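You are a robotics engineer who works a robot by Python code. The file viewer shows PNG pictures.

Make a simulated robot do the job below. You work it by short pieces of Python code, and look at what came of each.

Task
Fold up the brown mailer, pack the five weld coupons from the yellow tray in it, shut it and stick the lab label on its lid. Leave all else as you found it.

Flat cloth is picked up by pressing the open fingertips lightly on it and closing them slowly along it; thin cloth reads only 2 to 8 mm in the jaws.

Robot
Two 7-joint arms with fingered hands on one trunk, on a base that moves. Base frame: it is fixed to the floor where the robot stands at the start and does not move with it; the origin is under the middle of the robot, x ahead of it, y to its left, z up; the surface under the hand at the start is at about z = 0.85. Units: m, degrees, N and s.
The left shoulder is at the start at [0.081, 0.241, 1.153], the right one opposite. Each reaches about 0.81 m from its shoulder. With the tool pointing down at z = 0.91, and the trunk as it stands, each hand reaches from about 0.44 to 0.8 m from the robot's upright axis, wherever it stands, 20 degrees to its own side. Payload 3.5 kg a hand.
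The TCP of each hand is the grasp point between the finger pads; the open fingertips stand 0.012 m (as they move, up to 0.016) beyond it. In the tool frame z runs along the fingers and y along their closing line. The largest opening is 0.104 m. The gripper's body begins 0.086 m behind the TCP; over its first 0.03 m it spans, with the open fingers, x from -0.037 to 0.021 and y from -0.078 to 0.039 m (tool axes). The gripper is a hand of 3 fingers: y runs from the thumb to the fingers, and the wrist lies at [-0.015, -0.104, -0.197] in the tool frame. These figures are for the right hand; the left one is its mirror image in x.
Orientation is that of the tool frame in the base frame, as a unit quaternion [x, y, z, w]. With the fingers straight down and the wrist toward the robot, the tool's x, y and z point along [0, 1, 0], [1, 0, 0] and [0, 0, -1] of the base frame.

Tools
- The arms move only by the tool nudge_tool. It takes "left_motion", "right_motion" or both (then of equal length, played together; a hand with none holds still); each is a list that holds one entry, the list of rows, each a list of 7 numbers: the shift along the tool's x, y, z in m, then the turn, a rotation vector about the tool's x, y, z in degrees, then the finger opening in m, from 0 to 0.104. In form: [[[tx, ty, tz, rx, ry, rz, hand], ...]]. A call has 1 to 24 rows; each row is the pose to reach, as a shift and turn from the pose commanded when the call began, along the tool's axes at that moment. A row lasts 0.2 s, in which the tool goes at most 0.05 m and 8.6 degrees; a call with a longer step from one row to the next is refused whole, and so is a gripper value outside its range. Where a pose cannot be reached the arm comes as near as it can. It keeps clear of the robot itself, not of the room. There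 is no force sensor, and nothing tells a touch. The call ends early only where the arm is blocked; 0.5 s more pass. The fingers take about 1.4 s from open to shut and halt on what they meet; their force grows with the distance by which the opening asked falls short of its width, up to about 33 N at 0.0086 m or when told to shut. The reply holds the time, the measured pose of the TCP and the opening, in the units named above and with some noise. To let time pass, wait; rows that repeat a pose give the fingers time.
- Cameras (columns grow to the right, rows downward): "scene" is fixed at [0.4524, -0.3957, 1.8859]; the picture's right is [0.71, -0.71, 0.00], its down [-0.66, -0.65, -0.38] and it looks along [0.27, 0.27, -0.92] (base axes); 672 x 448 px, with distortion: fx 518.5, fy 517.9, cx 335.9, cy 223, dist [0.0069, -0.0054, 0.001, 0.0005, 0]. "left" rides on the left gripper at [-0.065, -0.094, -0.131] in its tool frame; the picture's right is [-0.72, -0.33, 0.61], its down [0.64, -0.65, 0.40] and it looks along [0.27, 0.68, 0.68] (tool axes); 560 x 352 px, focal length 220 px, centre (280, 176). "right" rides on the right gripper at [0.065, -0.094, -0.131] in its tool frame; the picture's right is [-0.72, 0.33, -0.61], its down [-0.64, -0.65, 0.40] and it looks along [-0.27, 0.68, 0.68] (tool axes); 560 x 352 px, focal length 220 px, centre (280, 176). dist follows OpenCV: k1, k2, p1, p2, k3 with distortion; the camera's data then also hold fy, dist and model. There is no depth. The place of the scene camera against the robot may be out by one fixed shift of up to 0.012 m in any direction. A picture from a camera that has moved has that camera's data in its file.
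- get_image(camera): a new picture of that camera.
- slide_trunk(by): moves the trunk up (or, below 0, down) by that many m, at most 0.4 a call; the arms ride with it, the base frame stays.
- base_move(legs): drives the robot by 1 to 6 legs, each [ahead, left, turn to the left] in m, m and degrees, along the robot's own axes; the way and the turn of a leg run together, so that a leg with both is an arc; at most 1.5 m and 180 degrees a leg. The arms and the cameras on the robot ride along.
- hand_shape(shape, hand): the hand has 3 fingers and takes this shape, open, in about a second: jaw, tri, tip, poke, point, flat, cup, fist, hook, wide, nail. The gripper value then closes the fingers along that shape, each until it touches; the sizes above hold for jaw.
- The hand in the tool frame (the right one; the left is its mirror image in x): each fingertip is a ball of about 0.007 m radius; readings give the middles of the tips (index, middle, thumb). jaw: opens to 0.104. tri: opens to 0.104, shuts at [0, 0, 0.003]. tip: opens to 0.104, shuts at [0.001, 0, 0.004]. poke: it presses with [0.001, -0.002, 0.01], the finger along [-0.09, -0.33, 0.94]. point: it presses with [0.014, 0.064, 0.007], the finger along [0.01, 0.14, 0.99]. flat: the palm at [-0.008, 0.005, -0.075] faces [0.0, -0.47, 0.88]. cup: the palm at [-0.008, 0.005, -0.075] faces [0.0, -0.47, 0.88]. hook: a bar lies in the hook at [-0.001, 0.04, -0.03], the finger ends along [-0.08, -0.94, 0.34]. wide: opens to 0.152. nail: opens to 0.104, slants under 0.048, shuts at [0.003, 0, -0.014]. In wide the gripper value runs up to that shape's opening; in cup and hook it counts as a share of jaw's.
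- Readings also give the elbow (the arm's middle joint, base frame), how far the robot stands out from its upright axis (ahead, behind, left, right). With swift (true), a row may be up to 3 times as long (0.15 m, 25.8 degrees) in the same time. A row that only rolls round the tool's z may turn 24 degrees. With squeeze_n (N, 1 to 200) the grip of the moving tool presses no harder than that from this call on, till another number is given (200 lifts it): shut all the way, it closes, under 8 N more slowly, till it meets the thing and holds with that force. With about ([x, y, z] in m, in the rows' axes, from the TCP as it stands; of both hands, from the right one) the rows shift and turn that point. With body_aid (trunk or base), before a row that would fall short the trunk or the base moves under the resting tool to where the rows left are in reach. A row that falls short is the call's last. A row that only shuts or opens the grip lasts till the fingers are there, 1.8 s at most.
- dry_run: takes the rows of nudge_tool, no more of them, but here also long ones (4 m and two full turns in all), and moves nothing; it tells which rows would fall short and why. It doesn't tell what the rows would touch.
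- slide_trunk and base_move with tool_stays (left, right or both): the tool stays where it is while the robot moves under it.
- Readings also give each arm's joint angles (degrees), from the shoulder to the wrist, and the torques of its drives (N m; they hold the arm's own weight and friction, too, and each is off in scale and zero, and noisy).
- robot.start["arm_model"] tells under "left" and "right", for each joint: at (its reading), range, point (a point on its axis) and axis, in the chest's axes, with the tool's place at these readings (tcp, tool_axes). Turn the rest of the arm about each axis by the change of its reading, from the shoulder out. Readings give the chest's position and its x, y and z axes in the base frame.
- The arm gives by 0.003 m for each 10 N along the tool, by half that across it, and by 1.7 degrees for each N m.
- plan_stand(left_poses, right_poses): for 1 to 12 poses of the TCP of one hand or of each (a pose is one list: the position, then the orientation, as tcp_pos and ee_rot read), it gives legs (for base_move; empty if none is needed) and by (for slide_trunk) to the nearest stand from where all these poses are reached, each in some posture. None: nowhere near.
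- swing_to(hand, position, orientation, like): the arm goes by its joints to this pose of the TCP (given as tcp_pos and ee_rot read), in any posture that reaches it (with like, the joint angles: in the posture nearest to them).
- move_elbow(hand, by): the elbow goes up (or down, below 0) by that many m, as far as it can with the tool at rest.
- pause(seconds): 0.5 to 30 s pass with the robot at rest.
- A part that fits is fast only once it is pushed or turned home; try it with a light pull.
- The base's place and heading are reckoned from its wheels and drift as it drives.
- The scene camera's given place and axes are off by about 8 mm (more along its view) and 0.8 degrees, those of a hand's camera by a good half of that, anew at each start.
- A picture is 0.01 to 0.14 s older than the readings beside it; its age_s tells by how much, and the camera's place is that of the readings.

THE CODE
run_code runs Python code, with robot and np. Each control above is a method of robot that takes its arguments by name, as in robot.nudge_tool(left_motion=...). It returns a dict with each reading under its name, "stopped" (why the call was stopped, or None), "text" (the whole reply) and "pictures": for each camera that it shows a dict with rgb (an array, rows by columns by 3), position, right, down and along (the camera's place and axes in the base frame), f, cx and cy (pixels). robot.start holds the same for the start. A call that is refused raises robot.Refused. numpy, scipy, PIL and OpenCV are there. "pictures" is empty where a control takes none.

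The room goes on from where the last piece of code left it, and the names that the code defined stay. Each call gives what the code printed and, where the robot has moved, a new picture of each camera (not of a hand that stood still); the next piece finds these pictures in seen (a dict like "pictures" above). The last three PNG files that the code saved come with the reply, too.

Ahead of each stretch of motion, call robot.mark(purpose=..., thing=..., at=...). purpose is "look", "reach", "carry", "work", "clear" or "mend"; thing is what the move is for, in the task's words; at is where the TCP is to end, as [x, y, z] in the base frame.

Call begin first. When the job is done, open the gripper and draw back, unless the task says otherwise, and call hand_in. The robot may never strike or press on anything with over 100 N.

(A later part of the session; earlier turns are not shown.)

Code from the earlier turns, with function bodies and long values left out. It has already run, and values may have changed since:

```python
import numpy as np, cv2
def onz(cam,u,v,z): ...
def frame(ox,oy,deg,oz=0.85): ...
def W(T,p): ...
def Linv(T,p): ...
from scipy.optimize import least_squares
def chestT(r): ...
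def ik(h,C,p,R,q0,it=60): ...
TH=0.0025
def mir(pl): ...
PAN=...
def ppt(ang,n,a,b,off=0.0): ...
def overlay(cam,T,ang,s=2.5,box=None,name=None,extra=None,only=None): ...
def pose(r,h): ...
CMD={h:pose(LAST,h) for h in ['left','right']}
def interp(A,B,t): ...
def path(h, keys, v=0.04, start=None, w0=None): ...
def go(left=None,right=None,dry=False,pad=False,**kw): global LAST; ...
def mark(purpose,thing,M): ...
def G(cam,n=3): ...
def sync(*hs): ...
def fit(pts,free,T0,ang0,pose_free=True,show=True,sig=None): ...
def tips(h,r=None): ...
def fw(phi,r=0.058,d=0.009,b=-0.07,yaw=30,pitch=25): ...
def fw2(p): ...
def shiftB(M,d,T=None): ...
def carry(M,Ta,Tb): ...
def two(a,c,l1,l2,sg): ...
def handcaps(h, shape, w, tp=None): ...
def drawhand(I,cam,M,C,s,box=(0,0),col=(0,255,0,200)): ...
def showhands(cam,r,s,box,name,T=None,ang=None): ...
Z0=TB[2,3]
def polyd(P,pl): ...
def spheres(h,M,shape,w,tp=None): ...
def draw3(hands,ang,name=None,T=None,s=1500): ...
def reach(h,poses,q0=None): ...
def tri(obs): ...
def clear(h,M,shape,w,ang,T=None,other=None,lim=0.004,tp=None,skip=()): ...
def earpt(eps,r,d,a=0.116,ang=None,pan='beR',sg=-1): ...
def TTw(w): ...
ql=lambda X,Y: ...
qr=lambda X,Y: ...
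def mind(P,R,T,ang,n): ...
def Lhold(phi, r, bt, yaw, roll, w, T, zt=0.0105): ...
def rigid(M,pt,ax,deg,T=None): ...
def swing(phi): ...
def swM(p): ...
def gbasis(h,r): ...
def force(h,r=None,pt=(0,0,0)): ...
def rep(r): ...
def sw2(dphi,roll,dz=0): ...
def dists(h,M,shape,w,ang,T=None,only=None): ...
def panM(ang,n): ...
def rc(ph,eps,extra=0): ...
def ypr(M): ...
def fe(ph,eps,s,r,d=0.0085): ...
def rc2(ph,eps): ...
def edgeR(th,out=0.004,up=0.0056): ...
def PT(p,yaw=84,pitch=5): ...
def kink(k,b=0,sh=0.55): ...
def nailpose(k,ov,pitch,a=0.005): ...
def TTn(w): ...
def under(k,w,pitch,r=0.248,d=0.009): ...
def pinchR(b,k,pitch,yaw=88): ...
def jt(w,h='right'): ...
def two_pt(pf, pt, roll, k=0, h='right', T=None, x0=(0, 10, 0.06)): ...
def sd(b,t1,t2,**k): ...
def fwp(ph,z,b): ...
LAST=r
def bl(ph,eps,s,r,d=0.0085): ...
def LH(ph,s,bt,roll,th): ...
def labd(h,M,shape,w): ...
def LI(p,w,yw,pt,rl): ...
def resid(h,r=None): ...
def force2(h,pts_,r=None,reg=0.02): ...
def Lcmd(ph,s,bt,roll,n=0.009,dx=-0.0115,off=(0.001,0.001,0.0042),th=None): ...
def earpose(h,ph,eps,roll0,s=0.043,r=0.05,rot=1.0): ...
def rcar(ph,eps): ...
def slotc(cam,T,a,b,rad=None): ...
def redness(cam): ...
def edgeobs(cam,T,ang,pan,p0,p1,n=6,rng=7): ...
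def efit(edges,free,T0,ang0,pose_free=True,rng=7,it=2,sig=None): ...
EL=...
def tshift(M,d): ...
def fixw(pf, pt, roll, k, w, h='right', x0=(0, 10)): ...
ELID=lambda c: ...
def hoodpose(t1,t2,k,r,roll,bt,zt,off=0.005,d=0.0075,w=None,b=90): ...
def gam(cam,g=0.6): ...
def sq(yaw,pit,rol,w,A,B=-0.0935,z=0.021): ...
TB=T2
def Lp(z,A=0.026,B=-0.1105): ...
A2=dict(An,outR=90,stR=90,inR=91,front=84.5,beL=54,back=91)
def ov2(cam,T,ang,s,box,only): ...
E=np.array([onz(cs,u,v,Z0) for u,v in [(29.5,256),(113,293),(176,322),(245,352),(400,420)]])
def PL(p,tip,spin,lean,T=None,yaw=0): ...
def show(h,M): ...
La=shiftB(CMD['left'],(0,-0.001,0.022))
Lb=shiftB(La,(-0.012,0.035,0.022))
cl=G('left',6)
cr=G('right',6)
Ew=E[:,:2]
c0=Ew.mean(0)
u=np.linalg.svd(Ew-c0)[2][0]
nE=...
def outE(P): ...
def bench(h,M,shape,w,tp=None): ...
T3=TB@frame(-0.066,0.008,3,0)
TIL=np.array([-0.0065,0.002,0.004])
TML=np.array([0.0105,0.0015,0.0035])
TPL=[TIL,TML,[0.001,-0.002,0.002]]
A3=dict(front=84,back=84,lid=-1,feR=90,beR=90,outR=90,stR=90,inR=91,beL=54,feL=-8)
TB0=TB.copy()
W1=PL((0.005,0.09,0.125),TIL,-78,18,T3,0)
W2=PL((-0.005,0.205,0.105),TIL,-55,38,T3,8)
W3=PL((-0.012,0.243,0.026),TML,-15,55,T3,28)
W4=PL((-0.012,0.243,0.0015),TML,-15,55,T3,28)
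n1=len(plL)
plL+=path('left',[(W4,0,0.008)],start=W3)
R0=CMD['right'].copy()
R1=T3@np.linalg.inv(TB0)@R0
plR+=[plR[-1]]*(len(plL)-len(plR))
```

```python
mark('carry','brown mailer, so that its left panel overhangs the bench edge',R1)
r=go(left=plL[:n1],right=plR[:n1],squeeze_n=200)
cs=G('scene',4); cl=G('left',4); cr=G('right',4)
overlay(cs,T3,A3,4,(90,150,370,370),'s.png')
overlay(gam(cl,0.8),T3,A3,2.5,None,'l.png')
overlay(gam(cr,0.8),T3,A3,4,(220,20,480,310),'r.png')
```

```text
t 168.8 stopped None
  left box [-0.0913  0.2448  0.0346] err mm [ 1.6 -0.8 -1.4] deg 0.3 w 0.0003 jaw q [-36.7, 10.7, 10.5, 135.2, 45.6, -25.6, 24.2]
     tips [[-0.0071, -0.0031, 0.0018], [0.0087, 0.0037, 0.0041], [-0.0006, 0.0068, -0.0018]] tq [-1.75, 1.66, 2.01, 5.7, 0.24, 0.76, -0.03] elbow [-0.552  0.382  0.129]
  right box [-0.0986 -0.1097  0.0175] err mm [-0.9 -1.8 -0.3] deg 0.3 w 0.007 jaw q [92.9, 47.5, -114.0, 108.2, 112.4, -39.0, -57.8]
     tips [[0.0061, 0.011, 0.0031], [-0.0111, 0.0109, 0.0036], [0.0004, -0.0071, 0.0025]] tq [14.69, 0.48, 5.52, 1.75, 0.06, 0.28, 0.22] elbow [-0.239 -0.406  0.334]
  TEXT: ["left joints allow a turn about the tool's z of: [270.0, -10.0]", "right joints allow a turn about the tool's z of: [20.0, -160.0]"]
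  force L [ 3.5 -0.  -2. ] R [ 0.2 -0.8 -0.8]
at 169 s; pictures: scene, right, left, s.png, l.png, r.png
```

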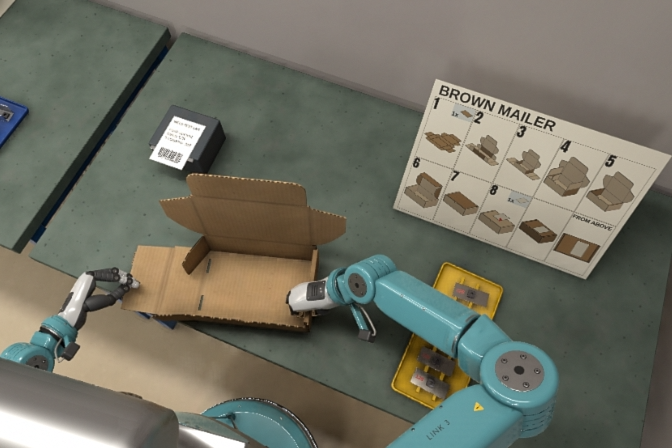

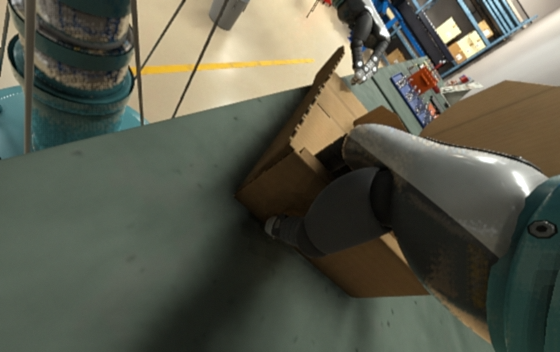

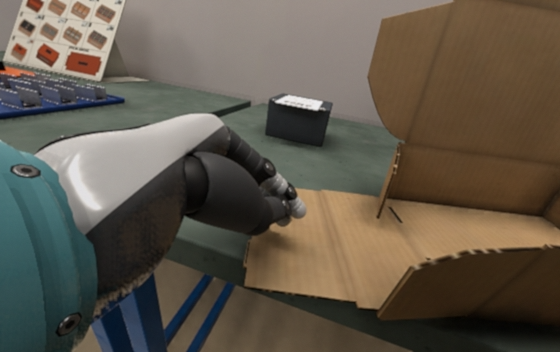

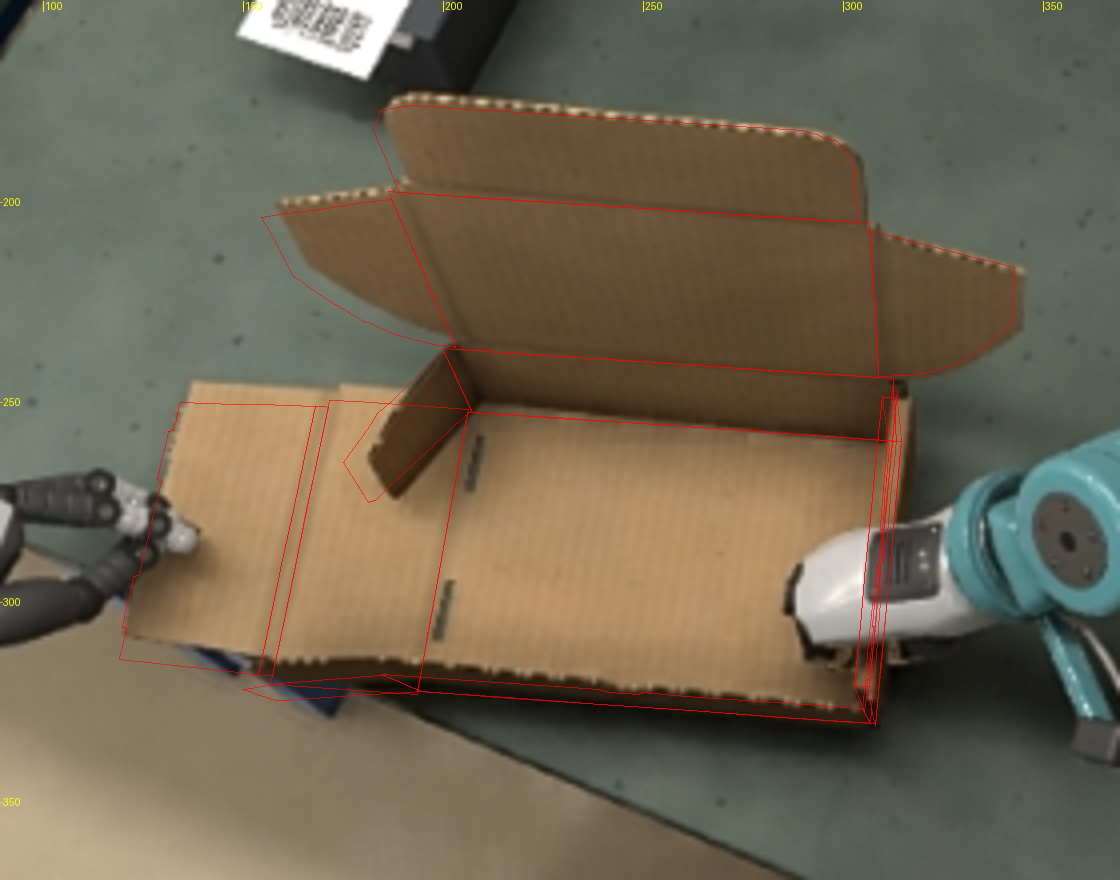

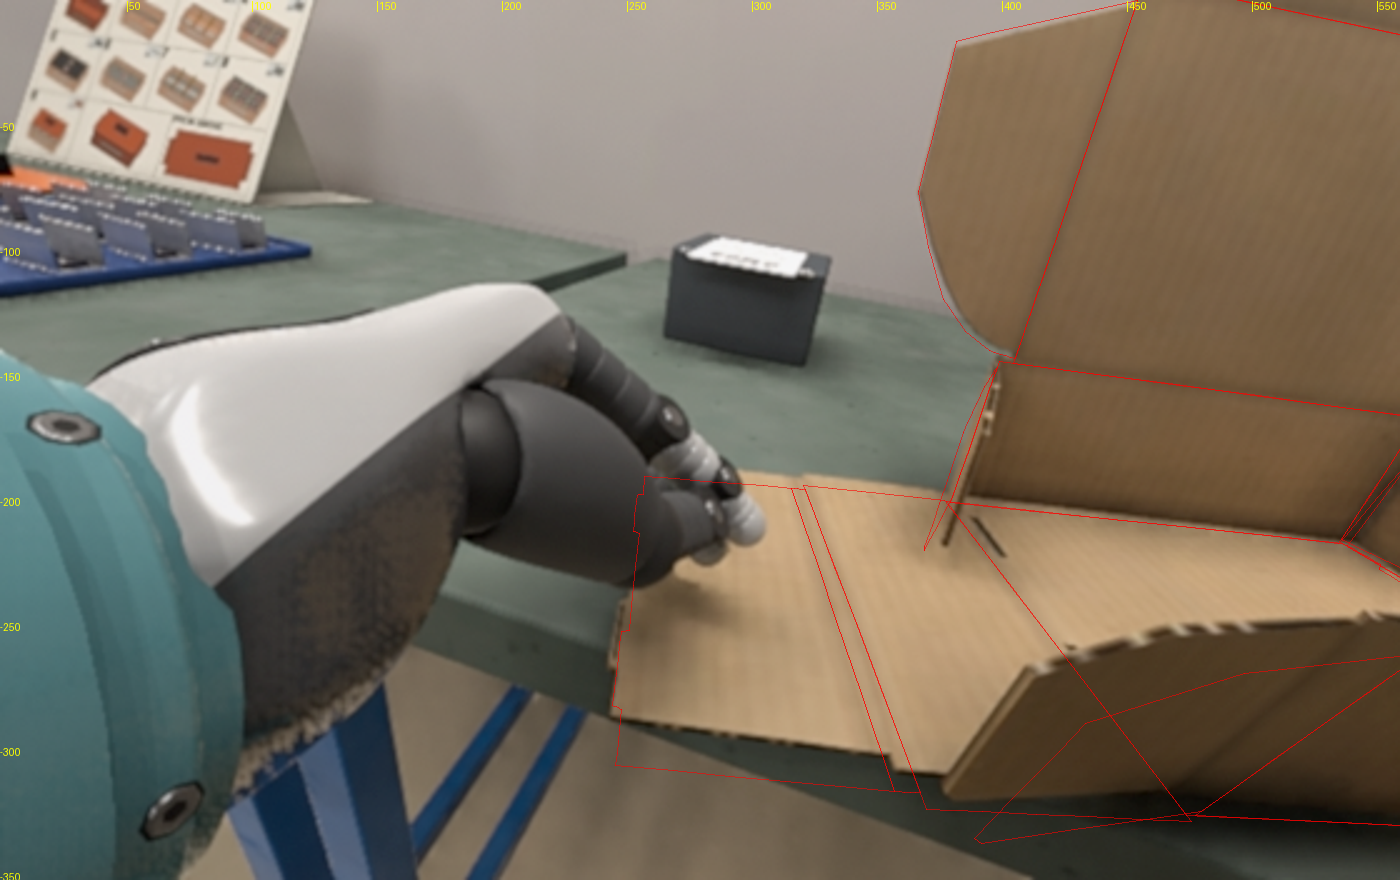

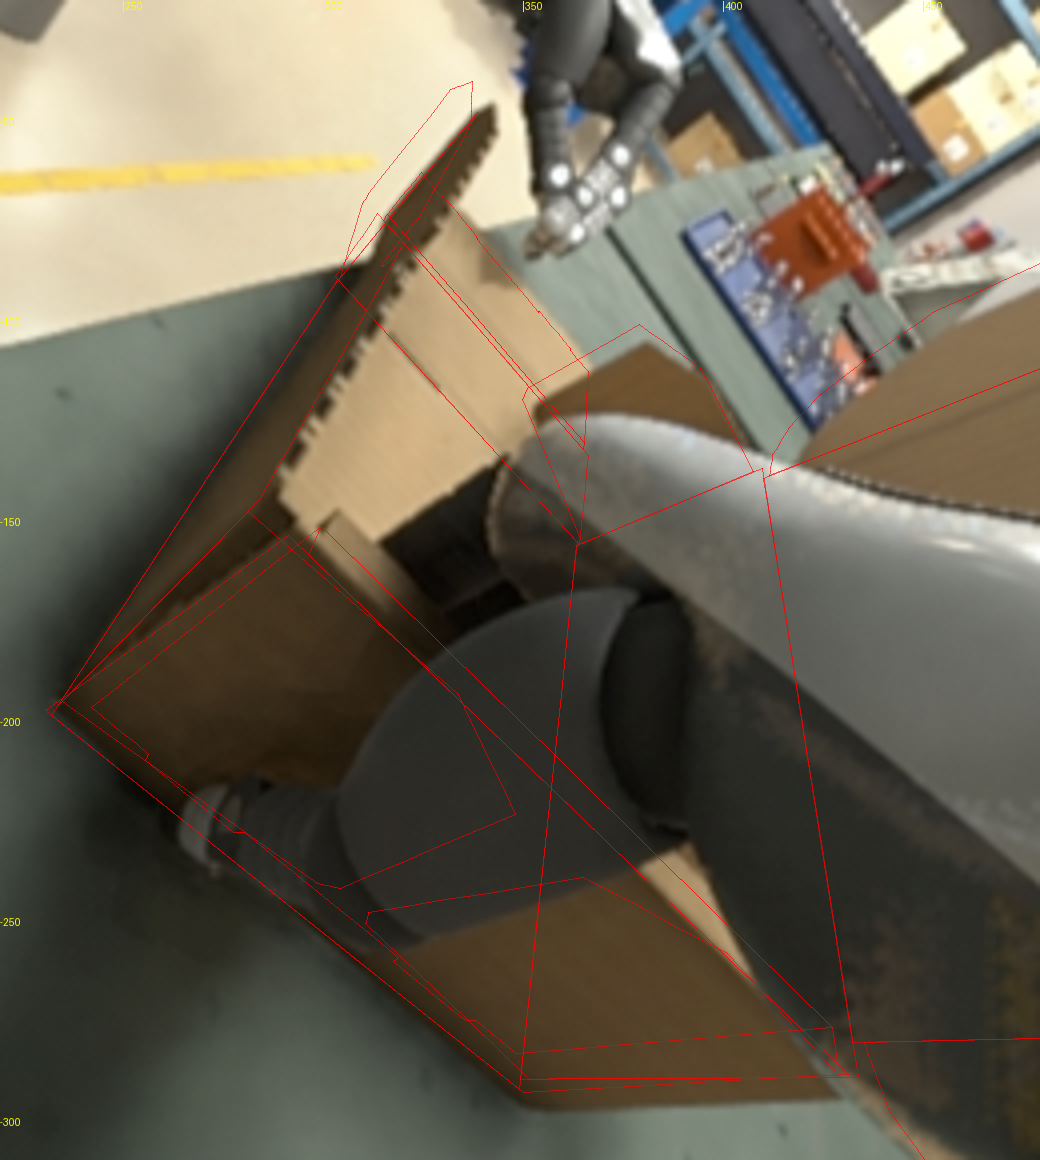

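```python
S=lambda x,y:(90+x/4-0.375,150+y/4-0.375); Lc_=lambda x,y:(x/2.5-0.3,y/2.5-0.3)
pts=[(cs,'inL',0.0685,0.266,S(192,381)),(cs,'inL',-0.0685,0.266,S(125,634)),(cs,'outL',0.0755,0.188,S(340,384)),
     (cl,'inL',-0.0685,0.266,Lc_(612,715)),(cl,'outL',-0.0755,0.188,Lc_(893,771)),(cl,'outL',0.0755,0.188,Lc_(803,474)),
     (cs,'duL',0.262,0.169,S(277,204)),(cs,'duR',0.262,-0.169,S(1025,272)),(cl,'duL',0.262,0.169,Lc_(956,45)),(cl,'duL',0.21,0.169,Lc_(921,192)),
     (cs,'beL',0.129,0.1825,S(369,457)),(cs,'beL',0.078,0.1815,S(396,498)),(cl,'beL',0.078,0.1815,Lc_(946,545)),
     (cl,'feL',-0.129,0.1825,Lc_(1028,668)),(cl,'feL',-0.078,0.1815,Lc_(946,795)),(cs,'feL',-0.129,0.1825,S(250,661)),(cs,'front',-0.147,0.112,S(384,660)),(cs,'front',-0.147,-0.112,S(868,708))]
T4,A4=fit(pts,['back','lid','front','beL','feL'],T3,A3)
print(np.round(outE(W(T4,[(-0.0685,0.266,0),(-0.074,0.1145,0)])),4))
overlay(cs,T4,A4,4,(90,150,370,370),'s.png')
overlay(gam(cl,0.8),T4,A4,2.5,None,'l.png')
print(np.round(Linv(T4,[onz(cl,*Lc_(x,y),Z0) for x,y in [(430,593),(520,622),(600,650)]]),4),np.round(outE(np.array([onz(cl,*Lc_(x,y),Z0) for x,y in [(430,593),(520,622),(600,650)]])),4))
```

```text
shift [ 2.9 -0.2 -2.2] {'back': np.float64(83.4), 'lid': np.float64(0.3), 'front': np.float64(85.5), 'beL': np.float64(63.4), 'feL': np.float64(-7.6)} res [[-0.1, -0.3], [-1.0, -0.3], [-0.1, -0.4], [0.2, 0.5], [3.7, -1.2], [1.2, 0.5], [-0.6, -0.8], [-0.6, 1.3], [0.3, 0.7], [-0.9, -0.1], [-0.7, 0.1], [-1.2, 0.0], [0.4, 0.3], [2.4, -0.3], [-0.8, -0.3], [-2.3, 0.7], [-1.2, -1.4], [-3.0, -0.3]]
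[ 0.0205 -0.0177]
[[-0.0304  0.3302  0.    ]
 [-0.0385  0.2992  0.    ]
 [-0.046   0.2729  0.    ]] [0.0025 0.0013 0.001 ]
at 169 s; pictures: s.png, l.png
```

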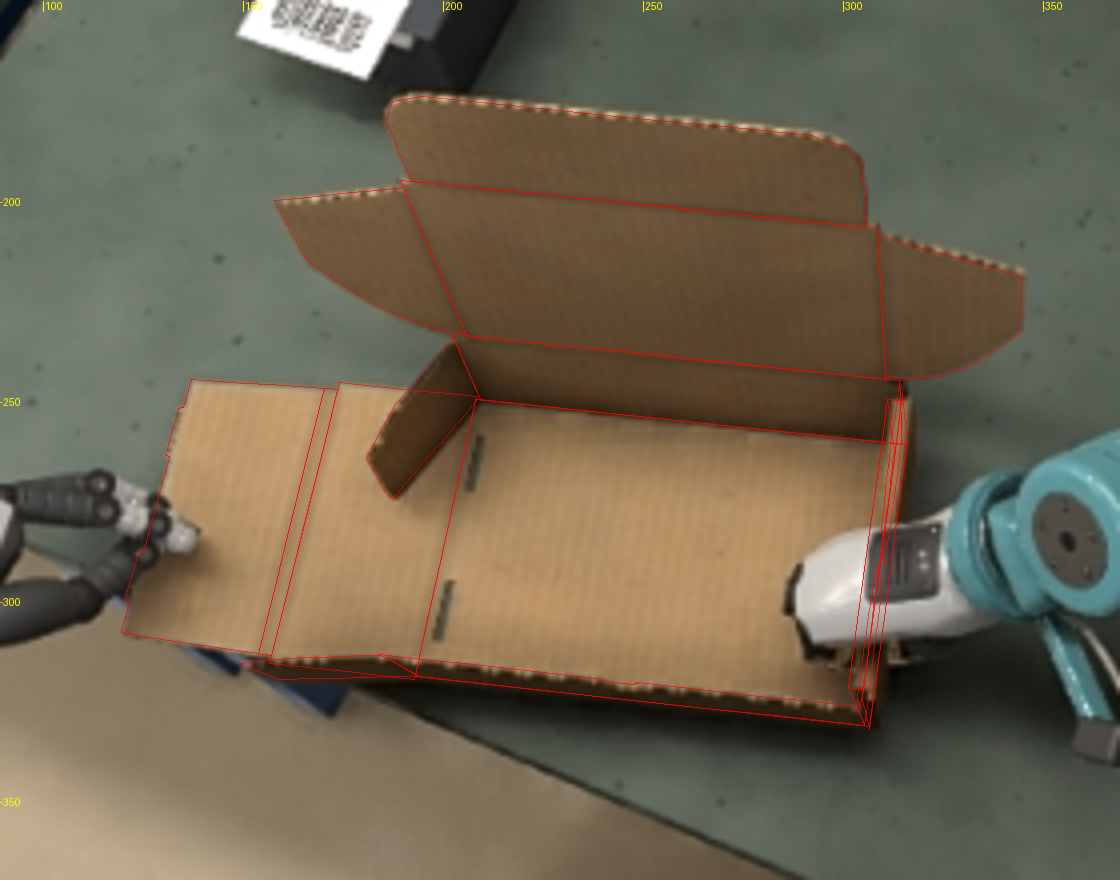

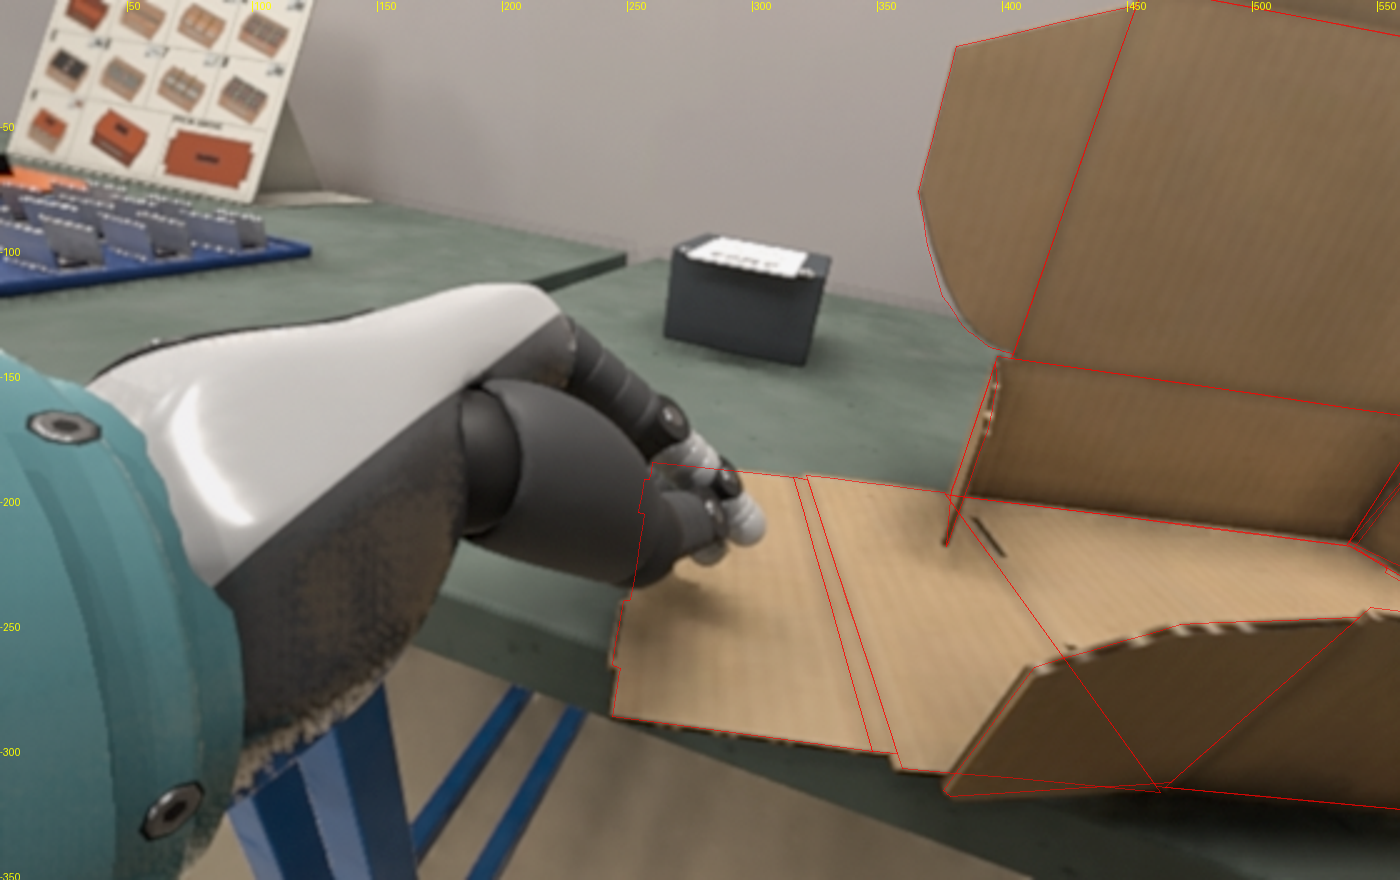

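```python
T5=T4@frame(-0.012,0,0,0)
R2=shiftB(CMD['right'],(-0.0125,0,0),T4)
wl=0.005; TIL,TML=jt(wl,'left')[:2]
W3=PL((-0.012,0.243,0.018),TML,-15,55,T5,28); W4=PL((-0.012,0.243,0.0005),TML,-15,55,T5,28)
mark('carry','brown mailer, so that its left panel overhangs the bench edge',R2)
r=go(left=[(interp(CMD['left'],W3,0.5),wl),(W3,wl),(interp(W3,W4,0.35),wl),(interp(W3,W4,0.7),wl),(W4,wl)],right=[(interp(CMD['right'],R2,0.5),0)]+[(R2,0)]*4)
cs=G('scene',4); cl=G('left',4)
T6,A6=efit([(cs,)+e for e in EL]+ELID(cs)+[(cl,'inL',(-0.0715,0.197),(-0.0685,0.264)),(cl,'outL',(0.0755,0.13),(0.0755,0.186)),(cl,'duL',(0.21,0.169),(0.26,0.169))],['back','lid'],T5,A4,rng=5)
print(np.round(outE(W(T6,[(-0.0685,0.266,0),(-0.074,0.1145,0)])),4))
overlay(cs,T6,A6,4,(90,150,370,370),'s.png')
overlay(gam(cl,0.8),T6,A6,2.5,None,'l.png')
```

```text
t 171.0 stopped None
  left box [-0.0996  0.2427  0.0172] err mm [ 1.1 -0.7  7.8] deg 1.2 w 0.004 jaw q [-38.3, 16.8, 7.2, 131.0, 51.1, -17.4, 20.7]
     tips [[-0.0067, 0.0003, 0.0009], [0.0104, 0.0056, 0.0018], [0.0022, 0.0055, -0.0025]] tq [-7.85, 2.47, 1.76, -4.82, -1.45, -2.56, -0.76] elbow [-0.544  0.412  0.138]
  right box [-0.1109 -0.1085  0.0178] err mm [-0.6 -0.4 -0. ] deg 0.3 w 0.007 jaw q [93.2, 48.7, -114.9, 111.0, 110.3, -38.0, -55.6]
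     tips [[0.0047, 0.0111, 0.0038], [-0.0111, 0.0109, 0.0036], [0.0004, -0.0071, 0.0025]] tq [13.98, 0.32, 5.87, 0.86, -0.01, 0.18, 0.12] elbow [-0.245 -0.413  0.337]
  TEXT: ["left joints allow a turn about the tool's z of: [280.0, -20.0]", "right joints allow a turn about the tool's z of: [10.0, -160.0]"]
  force L [  5.1   1.1 -24.4] R [ 0.7 -2.2 -0.5]
n 57 shift [ 0.69 -0.21  0.27] {'back': np.float64(83.4), 'lid': np.float64(0.3)} rms 0.35
[ 0.0324 -0.0065]
at 171 s; pictures: scene, right, left, s.png, l.png
```

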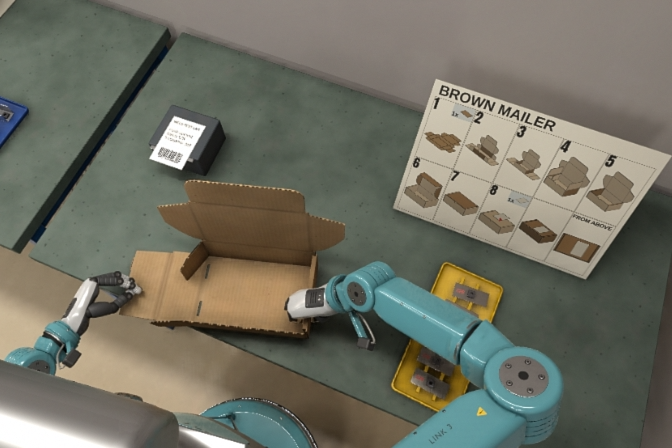

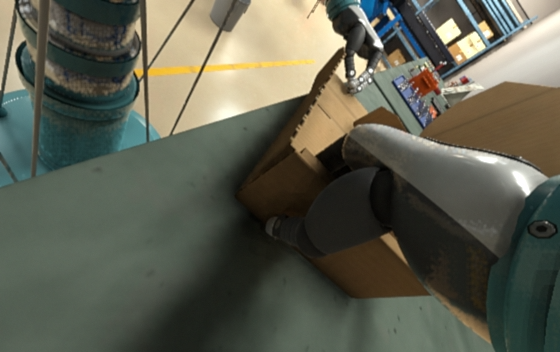

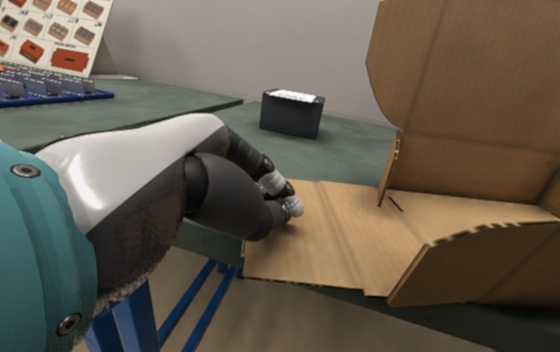

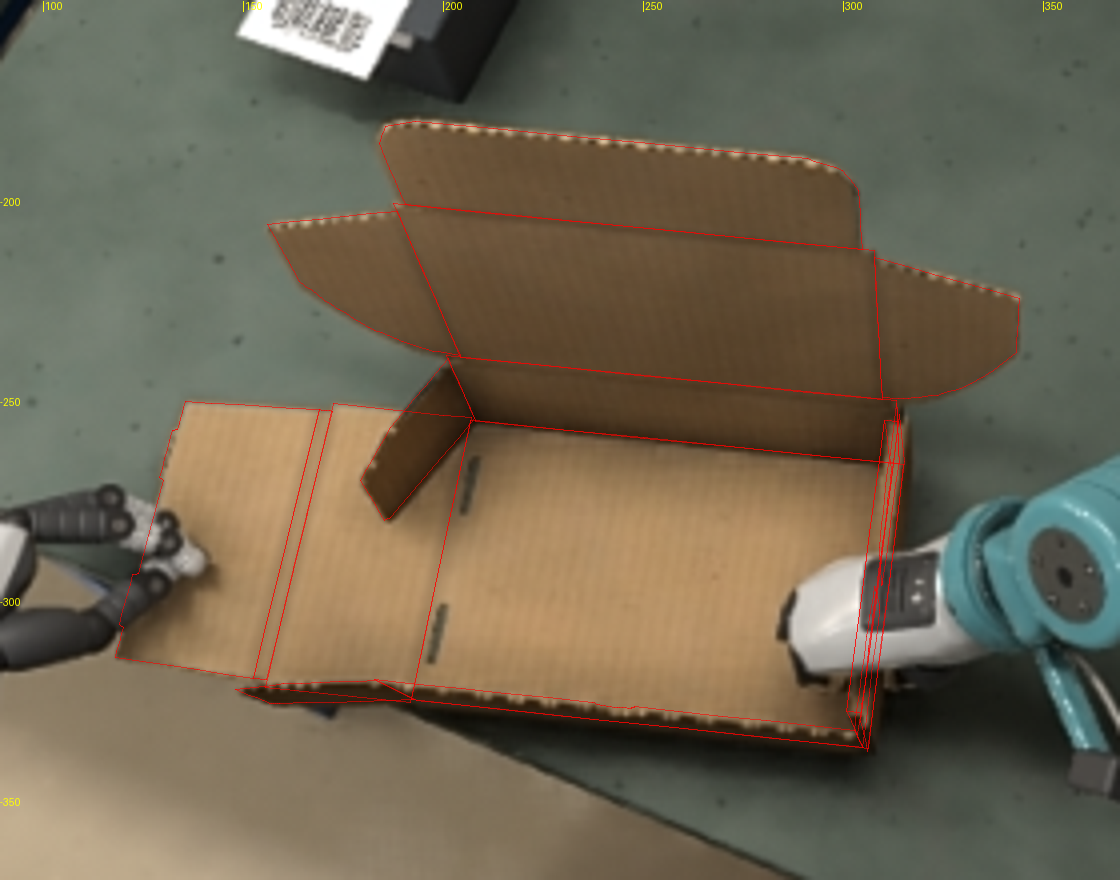

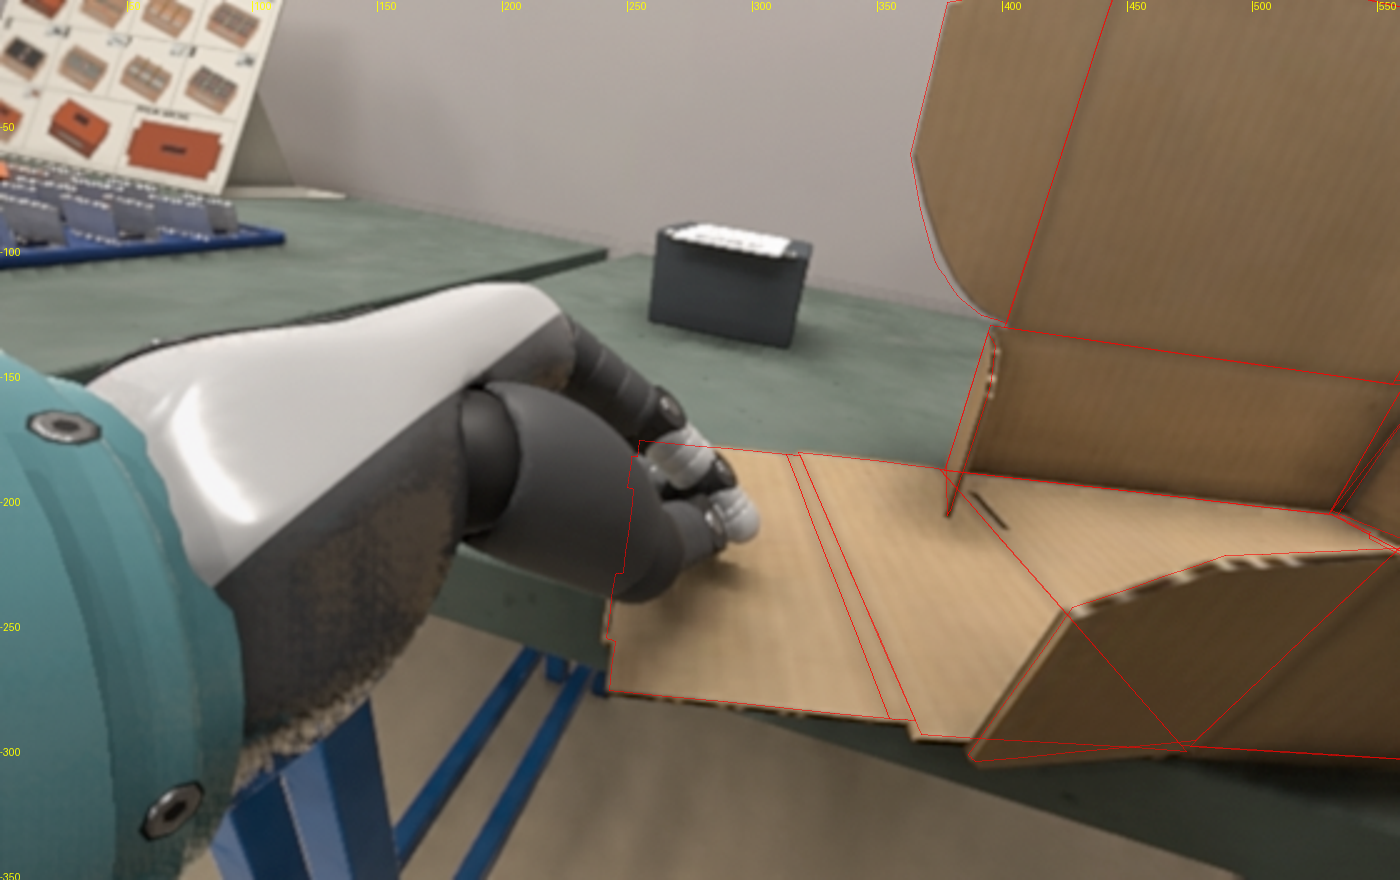

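```python
TB=T6; AL=dict(A6)
OLp=('left',pose(LAST,'left'),'jaw',0.004,LAST['left_fingertips'])
def dpan(h,M,w,ang,pn,names,tp=None):
    P,R,N=spheres(h,M,'jaw',w,tp); m=np.array([n.startswith(names) for n in N]); Q=Linv(panM(ang,pn),P[m])
    d=np.hypot(polyd(Q[:,:2],PAN[pn][3]).clip(0),Q[:,2]-TH/2)-TH/2-R[m]; i=d.argmin()
    return d[i],Q[i],N[m][i]
def earhold(ef,eb,lean,w,zt,front=85.5,back=83.5,A0=0.0,x0=(0.12,0,0),useb=True,yaw=0):
    ang=dict(AL,feL=ef,beL=eb,front=front,back=back); J=jt(w)
    def mk(x):
        M=PL((A0,x[0],zt),(J[1]+J[2])/2,x[2],lean,None,x[1]); return M
    def f(x):
        M=mk(x); t=Linv(TB,W(M,J))
        return np.array([dpan('right',M,w,ang,'feL',('thumb',))[0],dpan('right',M,w,ang,'beL',('middle',))[0],t[1,2]-t[2,2]-0.002])*1000
    s=least_squares(f,x0,x_scale=[0.001,1,1]); M=mk(s.x)
    qf=dpan('right',M,w,ang,'feL',('thumb',)); qb=dpan('right',M,w,ang,'beL',('middle',))
    print(ef,eb,'x',np.round(s.x,3),'res',np.round(s.fun,1),'tips',np.round(Linv(TB,W(M,J)),3).tolist(),qf[2],round(qf[1][1]-0.112,3),qb[2],round(qb[1][1]-0.112,3),'|',clear('right',M,'jaw',w,ang,other=OLp,lim=0.008))
    return M
wE=0.044
for e,le,z in [(63,-50,0.060),(80,-52,0.061),(95,-55,0.063),(110,-58,0.065)]:
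    M=earhold(e,e,le,wE,z,x0=(0.122+0.045*np.cos(np.radians(e))+0.005,0,-8)); print('   ',*show('right',M))
M=earhold(110,110,-60,wE,0.063,front=90,back=90,x0=(0.11,0,-8)); print('   ',*show('right',M))
```

```text
63 63 x [ 0.162 -8.229 14.258] res [ 0. -0.  0.] tips [[0.027, 0.171, 0.074], [0.03, 0.16, 0.061], [-0.03, 0.165, 0.059]] thumb2 0.048 middle2 0.056 | middle2|beL:-0 thumb2|feL:0 middle1|beL:3 middle3|beL:4 thumb1|feL:6 thumb3|feL:7
    [89, 7, -127, 114, 164, 59, -13] err 3 1 mg 0 wrist [-0.123, 0.003, 0.162] elb [-0.071, -0.232, 0.305]
80 80 x [ 0.151 -7.917 14.105] res [0. 0. 0.] tips [[0.027, 0.159, 0.075], [0.03, 0.148, 0.062], [-0.03, 0.153, 0.06]] thumb2 0.04 middle2 0.046 | thumb2|feL:0 middle2|beL:0 middle3|beL:3 thumb3|feL:7 middle1|beL:7
    [78, 16, -116, 116, 164, 54, -28] err 0 0 mg 0 wrist [-0.122, -0.013, 0.157] elb [-0.097, -0.274, 0.256]
95 95 x [ 0.14  -9.372 13.896] res [-0. -0.  0.] tips [[0.027, 0.147, 0.078], [0.03, 0.137, 0.064], [-0.03, 0.143, 0.062]] thumb2 0.037 middle2 0.046 | thumb2|feL:-0 middle2|beL:-0 middle3|beL:4 thumb3|feL:7
    [72, 20, -111, 117, 160, 53, -30] err 0 0 mg 4 wrist [-0.127, -0.025, 0.15] elb [-0.116, -0.293, 0.23]
110 110 x [  0.126 -15.165  13.709] res [0. 0. 0.] tips [[0.028, 0.129, 0.08], [0.029, 0.12, 0.066], [-0.029, 0.133, 0.064]] thumb2 0.035 middle2 0.051 | middle2|beL:0 thumb2|feL:0 middle1|beL:5 thumb3|feL:8
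    [59, 24, -101, 119, 155, 56, -37] err 0 0 mg 9 wrist [-0.144, -0.029, 0.142] elb [-0.155, -0.306, 0.183]
110 110 x [  0.13  -15.723  13.594] res [-0. -0.  0.] tips [[0.028, 0.133, 0.078], [0.029, 0.124, 0.064], [-0.029, 0.137, 0.062]] thumb2 0.027 middle2 0.043 | thumb2|feL:-0 middle2|beL:-0 middle1|beL:6 thumb3|feL:6 middle3|beL:7
    [56, 24, -99, 117, 152, 54, -36] err 0 0 mg 12 wrist [-0.147, -0.026, 0.134] elb [-0.165, -0.303, 0.17]
at 171 s; pictures: none, as the robot has not moved
```

```python
wE=0.054; KE={}
for e,le,z,fr,bk in [(63,-42,0.064,85.5,83.5),(80,-44,0.065,85.5,83.5),(95,-46,0.066,85.5,83.5),(110,-48,0.0665,86,85),(120,-50,0.066,88,88)]:
    KE[e]=M=earhold(e,e,le,wE,z,fr,bk,x0=(0.122+0.045*np.cos(np.radians(e))+0.005,0,8)); print('   ',*show('right',M))
def thumbon(ef,s,zt,spin,lean,yaw):
    ang=dict(AL,feL=ef); J=jt(wE)
    def mk(o):
        p=ppt(ang,'feL',-0.074-(zt-0.00125),0.112+s,-o[0]); p[2]=zt; return PL(p,J[2],spin,lean,None,yaw)
    so=least_squares(lambda o:[dpan('right',mk(o),wE,ang,'feL',('thumb',))[0]*1000],[0.02],x_scale=[0.001]); M=mk(so.x)
    q=dpan('right',M,wE,ang,'feL',('thumb',))
    print(ef,round(so.x[0],4),np.round(Linv(TB,W(M,J)),3).tolist(),q[2],np.round(q[1][:2],3),'|',clear('right',M,'jaw',wE,ang,other=OLp,lim=0.008)); print('   ',*show('right',M)); return M
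for ef,s_,yw in [(-7,0.050,5),(15,0.050,5),(35,0.050,4),(50,0.050,0)]:
    KE[ef]=thumbon(ef,s_,0.061,10,-38,yw)
```

```text
63 63 x [ 0.154 -6.676 12.878] res [-0.  0. -0.] tips [[0.033, 0.165, 0.076], [0.035, 0.152, 0.065], [-0.035, 0.156, 0.063]] thumb2 0.049 middle2 0.053 | thumb2|feL:-0 middle2|beL:0 middle1|beL:1 thumb1|feL:2
    [129, -23, -147, 113, 164, 43, 38] err 42 12 mg 0 wrist [-0.117, 0.008, 0.191] elb [-0.105, -0.083, 0.487]
80 80 x [ 0.141 -6.247 12.695] res [-0.  0.  0.] tips [[0.032, 0.152, 0.078], [0.035, 0.14, 0.066], [-0.035, 0.143, 0.064]] thumb2 0.041 middle2 0.045 | thumb2|feL:-0 middle2|beL:0 middle1|beL:2 thumb1|feL:2
    [122, -23, -147, 118, 164, 63, 37] err 68 13 mg 0 wrist [-0.116, -0.009, 0.187] elb [-0.091, -0.085, 0.455]
95 95 x [ 0.13  -6.94  12.528] res [ 0. -0.  0.] tips [[0.033, 0.14, 0.079], [0.035, 0.128, 0.067], [-0.035, 0.133, 0.065]] thumb2 0.038 middle2 0.043 | middle2|beL:-0 thumb2|feL:0 middle1|beL:2 thumb1|feL:2
    [118, -16, -147, 119, 164, 65, 30] err 49 9 mg 0 wrist [-0.119, -0.022, 0.182] elb [-0.077, -0.119, 0.441]
110 110 x [ 0.12  -8.453 12.374] res [0. 0. 0.] tips [[0.033, 0.128, 0.08], [0.035, 0.116, 0.068], [-0.035, 0.123, 0.066]] thumb2 0.038 middle2 0.043 | thumb2|feL:0 middle2|beL:0 middle1|beL:1 thumb1|feL:2
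    [106, 0, -143, 120, 164, 63, 9] err 3 2 mg 0 wrist [-0.123, -0.034, 0.177] elb [-0.063, -0.205, 0.389]
120 120 x [ 0.113 -9.987 12.233] res [-0. -0.  0.] tips [[0.033, 0.12, 0.08], [0.035, 0.109, 0.067], [-0.035, 0.117, 0.065]] thumb2 0.036 middle2 0.041 | middle2|beL:-0 thumb2|feL:-0 middle1|beL:1 thumb1|feL:2
    [100, 7, -137, 121, 164, 63, 0] err 1 1 mg 0 wrist [-0.128, -0.04, 0.171] elb [-0.067, -0.24, 0.357]
-7 0.0094 [[-0.029, 0.181, 0.071], [-0.025, 0.168, 0.061], [-0.094, 0.16, 0.061]] thumb1 [-0.135  0.162] | thumb1|feL:-0 thumb2|feL:3
    [42, 15, -77, 122, 9, -65, 83] err 0 0 mg 22 wrist [-0.147, 0.011, 0.202] elb [-0.196, -0.253, 0.122]
15 0.0111 [[-0.011, 0.184, 0.071], [-0.007, 0.171, 0.061], [-0.076, 0.163, 0.061]] thumb2 [-0.149  0.149] | thumb2|feL:0 thumb1|feL:1
    [44, 14, -77, 119, 12, -62, 83] err 0 0 mg 25 wrist [-0.13, 0.014, 0.202] elb [-0.184, -0.251, 0.129]
35 0.0157 [[0.003, 0.182, 0.071], [0.007, 0.169, 0.061], [-0.063, 0.162, 0.061]] thumb2 [-0.148  0.151] | thumb2|feL:0 thumb1|feL:2
    [46, 14, -77, 117, 12, -62, 84] err 0 0 mg 27 wrist [-0.119, 0.014, 0.202] elb [-0.179, -0.251, 0.134]
50 0.0181 [[0.015, 0.173, 0.071], [0.018, 0.16, 0.061], [-0.052, 0.158, 0.061]] thumb2 [-0.147  0.152] | thumb2|feL:0 thumb1|feL:2 middle2|beL:3 middle1|beL:3
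    [44, 14, -75, 117, 10, -64, 86] err 0 0 mg 27 wrist [-0.118, 0.014, 0.202] elb [-0.183, -0.249, 0.13]
at 171 s; pictures: none, as the robot has not moved
```

```python
R0=CMD['right'].copy()
Ra=shiftB(R0,(0,0,0.004)); Rb=shiftB(R0,(0,0.002,0.075))
Rc=PL((-0.06,0.02,0.112),(0,0,0),50,-12)
Rd=shiftB(KE[-7],(-0.009,-0.02,0.034)); Re=shiftB(KE[-7],(-0.007,0,0.001))
K=[(Ra,0.026,0.003),(Rb,0.035,0.04),(Rc,0.045,0.045),(Rd,wE,0.045),(Re,wE,0.025)]
plA=path('right',K); nA=len(plA)
plB=path('right',[(KE[k],wE,0.02) for k in (15,35,50,63,80,95,110,120)],start=Re,w0=wE)
for M,w in plA: print(np.round(Linv(TB,M[:3,3]),3),round(w,3),clear('right',M,'jaw',w,AL,other=OLp,lim=0.006,skip=('table',)))
q=LAST['right_joint angles']; C=chestT(LAST)
for M,w in (plA+plB)[::3]:
    q,ep,er,mg,pts=ik('right',C,M[:3,3],M[:3,:3],q,30); print(np.round(q),round(ep*1000),round(mg),np.round(Linv(TB,pts[3]),3))
r=go(right=plA+plB,dry=True)
```

```text
[-0.038 -0.115  0.02 ] 0.013 index1|inR:-1 middle1|inR:-0 index2|inR:2 middle2|inR:2 index1|feR:2 middle1|feR:3 index1|outR:5 thumb1|outR:5 index2|feR:5 middle1|outR:5
[-0.038 -0.115  0.022] 0.026 index1|inR:5 middle1|inR:6
[-0.038 -0.114  0.057] 0.03 
[-0.038 -0.113  0.093] 0.035 
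[-0.042 -0.091  0.096] 0.037 
[-0.045 -0.069  0.099] 0.038 
[-0.049 -0.046  0.102] 0.04 
[-0.053 -0.024  0.106] 0.042 
[-0.056 -0.002  0.109] 0.043 
[-0.06   0.02   0.112] 0.045 
[-0.062  0.041  0.11 ] 0.046 
[-0.063  0.062  0.108] 0.048 
[-0.065  0.083  0.106] 0.05 
[-0.066  0.104  0.104] 0.051 
[-0.068  0.126  0.103] 0.052 
[-0.069  0.147  0.101] 0.054 
[-0.068  0.157  0.084] 0.054 
[-0.067  0.167  0.068] 0.054 
[ 80.  51. -98. 111. 101. -48. -51.] 0 33 [-0.194 -0.422  0.298]
[ 82.  53. -87. 117. 103. -58. -45.] 0 27 [-0.2   -0.429  0.313]
[ 79.  50. -86. 128.  80. -47.  -3.] 0 16 [-0.19 -0.42  0.3 ]
[ 71.  40. -82. 136.  46. -57.  44.] 0 8 [-0.164 -0.383  0.26 ]
[ 59.  30. -79. 135.  30. -63.  67.] 0 9 [-0.161 -0.335  0.199]
[ 46.  18. -77. 130.  13. -70.  86.] 0 14 [-0.182 -0.27   0.138]
[ 43.  14. -78. 121.  10. -64.  84.] 0 23 [-0.19  -0.253  0.126]
[ 43.  13. -74. 117.   9. -64.  84.] 0 27 [-0.187 -0.247  0.126]
[ 37.  19. -69. 120.   4. -55.  88.] 0 24 [-0.221 -0.274  0.113]
27 rows; every row is in reach
right fingertips at the last pose, as now bent (base frame): [[0.462, 0.015, 0.927], [0.471, 0.007, 0.914], [0.451, 0.001, 0.921]]
at 171 s; pictures: scene
```

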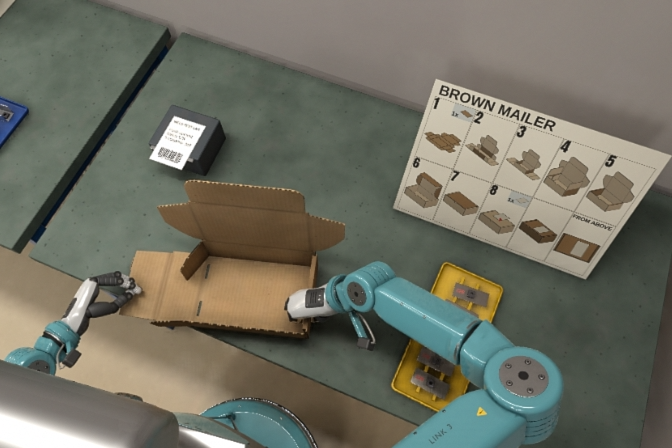

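```python
plA=[(R0,0.026)]+path('right',[(Rb,0.035,0.04),(Rc,0.045,0.045),(Rd,wE,0.045),(Re,wE,0.025)],w0=0.026)
mark('reach','left ears of the mailer',Re)
r=go(right=plA)
print(tips('right'),tips('left'))
cs=G('scene',3); cl=G('left',4); cr=G('right',4)
overlay(gam(cl,0.8),TB,AL,2.5,None,'l.png'); overlay(gam(cr,0.8),TB,AL,2.5,None,'r.png')
```

```text
t 175.7 stopped None
  left box [-0.018   0.2366  0.016 ] err mm [4.  0.4 6.6] deg 1.8 w 0.0083 jaw q [-37.8, 17.2, 6.8, 130.4, 51.3, -16.5, 20.3]
     tips [[-0.0054, 0.0056, 0.0029], [0.0109, 0.0162, 0.0047], [0.0007, -0.002, -0.0005]] tq [-8.9, 1.87, 0.08, -3.3, -0.93, -3.19, -0.49] elbow [-0.462  0.416  0.133]
  right box [-0.0662  0.1664  0.0685] err mm [ 1.2 -0.2  0.8] deg 0.4 w 0.0525 jaw q [59.5, 16.2, -93.3, 124.1, 8.5, -62.8, 103.9]
     tips [[0.006, 0.0332, 0.0044], [-0.011, 0.0339, 0.0037], [-0.0002, -0.034, 0.0029]] tq [10.79, -1.0, 5.22, 5.66, -0.76, 0.63, 0.23] elbow [-0.135 -0.268  0.18 ]
  TEXT: ["right joints allow a turn about the tool's z of: [10.0, -320.0]"]
  force L [ -3.   -1.2 -20.4] R [-1.6 -2.3  1.7]
[[-0.0358054   0.18123191  0.07212274]
 [-0.03095767  0.16812354  0.0623939 ]
 [-0.09927408  0.16034291  0.06253598]] [[-0.01164558  0.23304747  0.01997818]
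 [-0.00132146  0.24507055  0.00856993]
 [-0.02001131  0.23677762  0.01522101]]
at 176 s; pictures: scene, right, left, l.png, r.png
```

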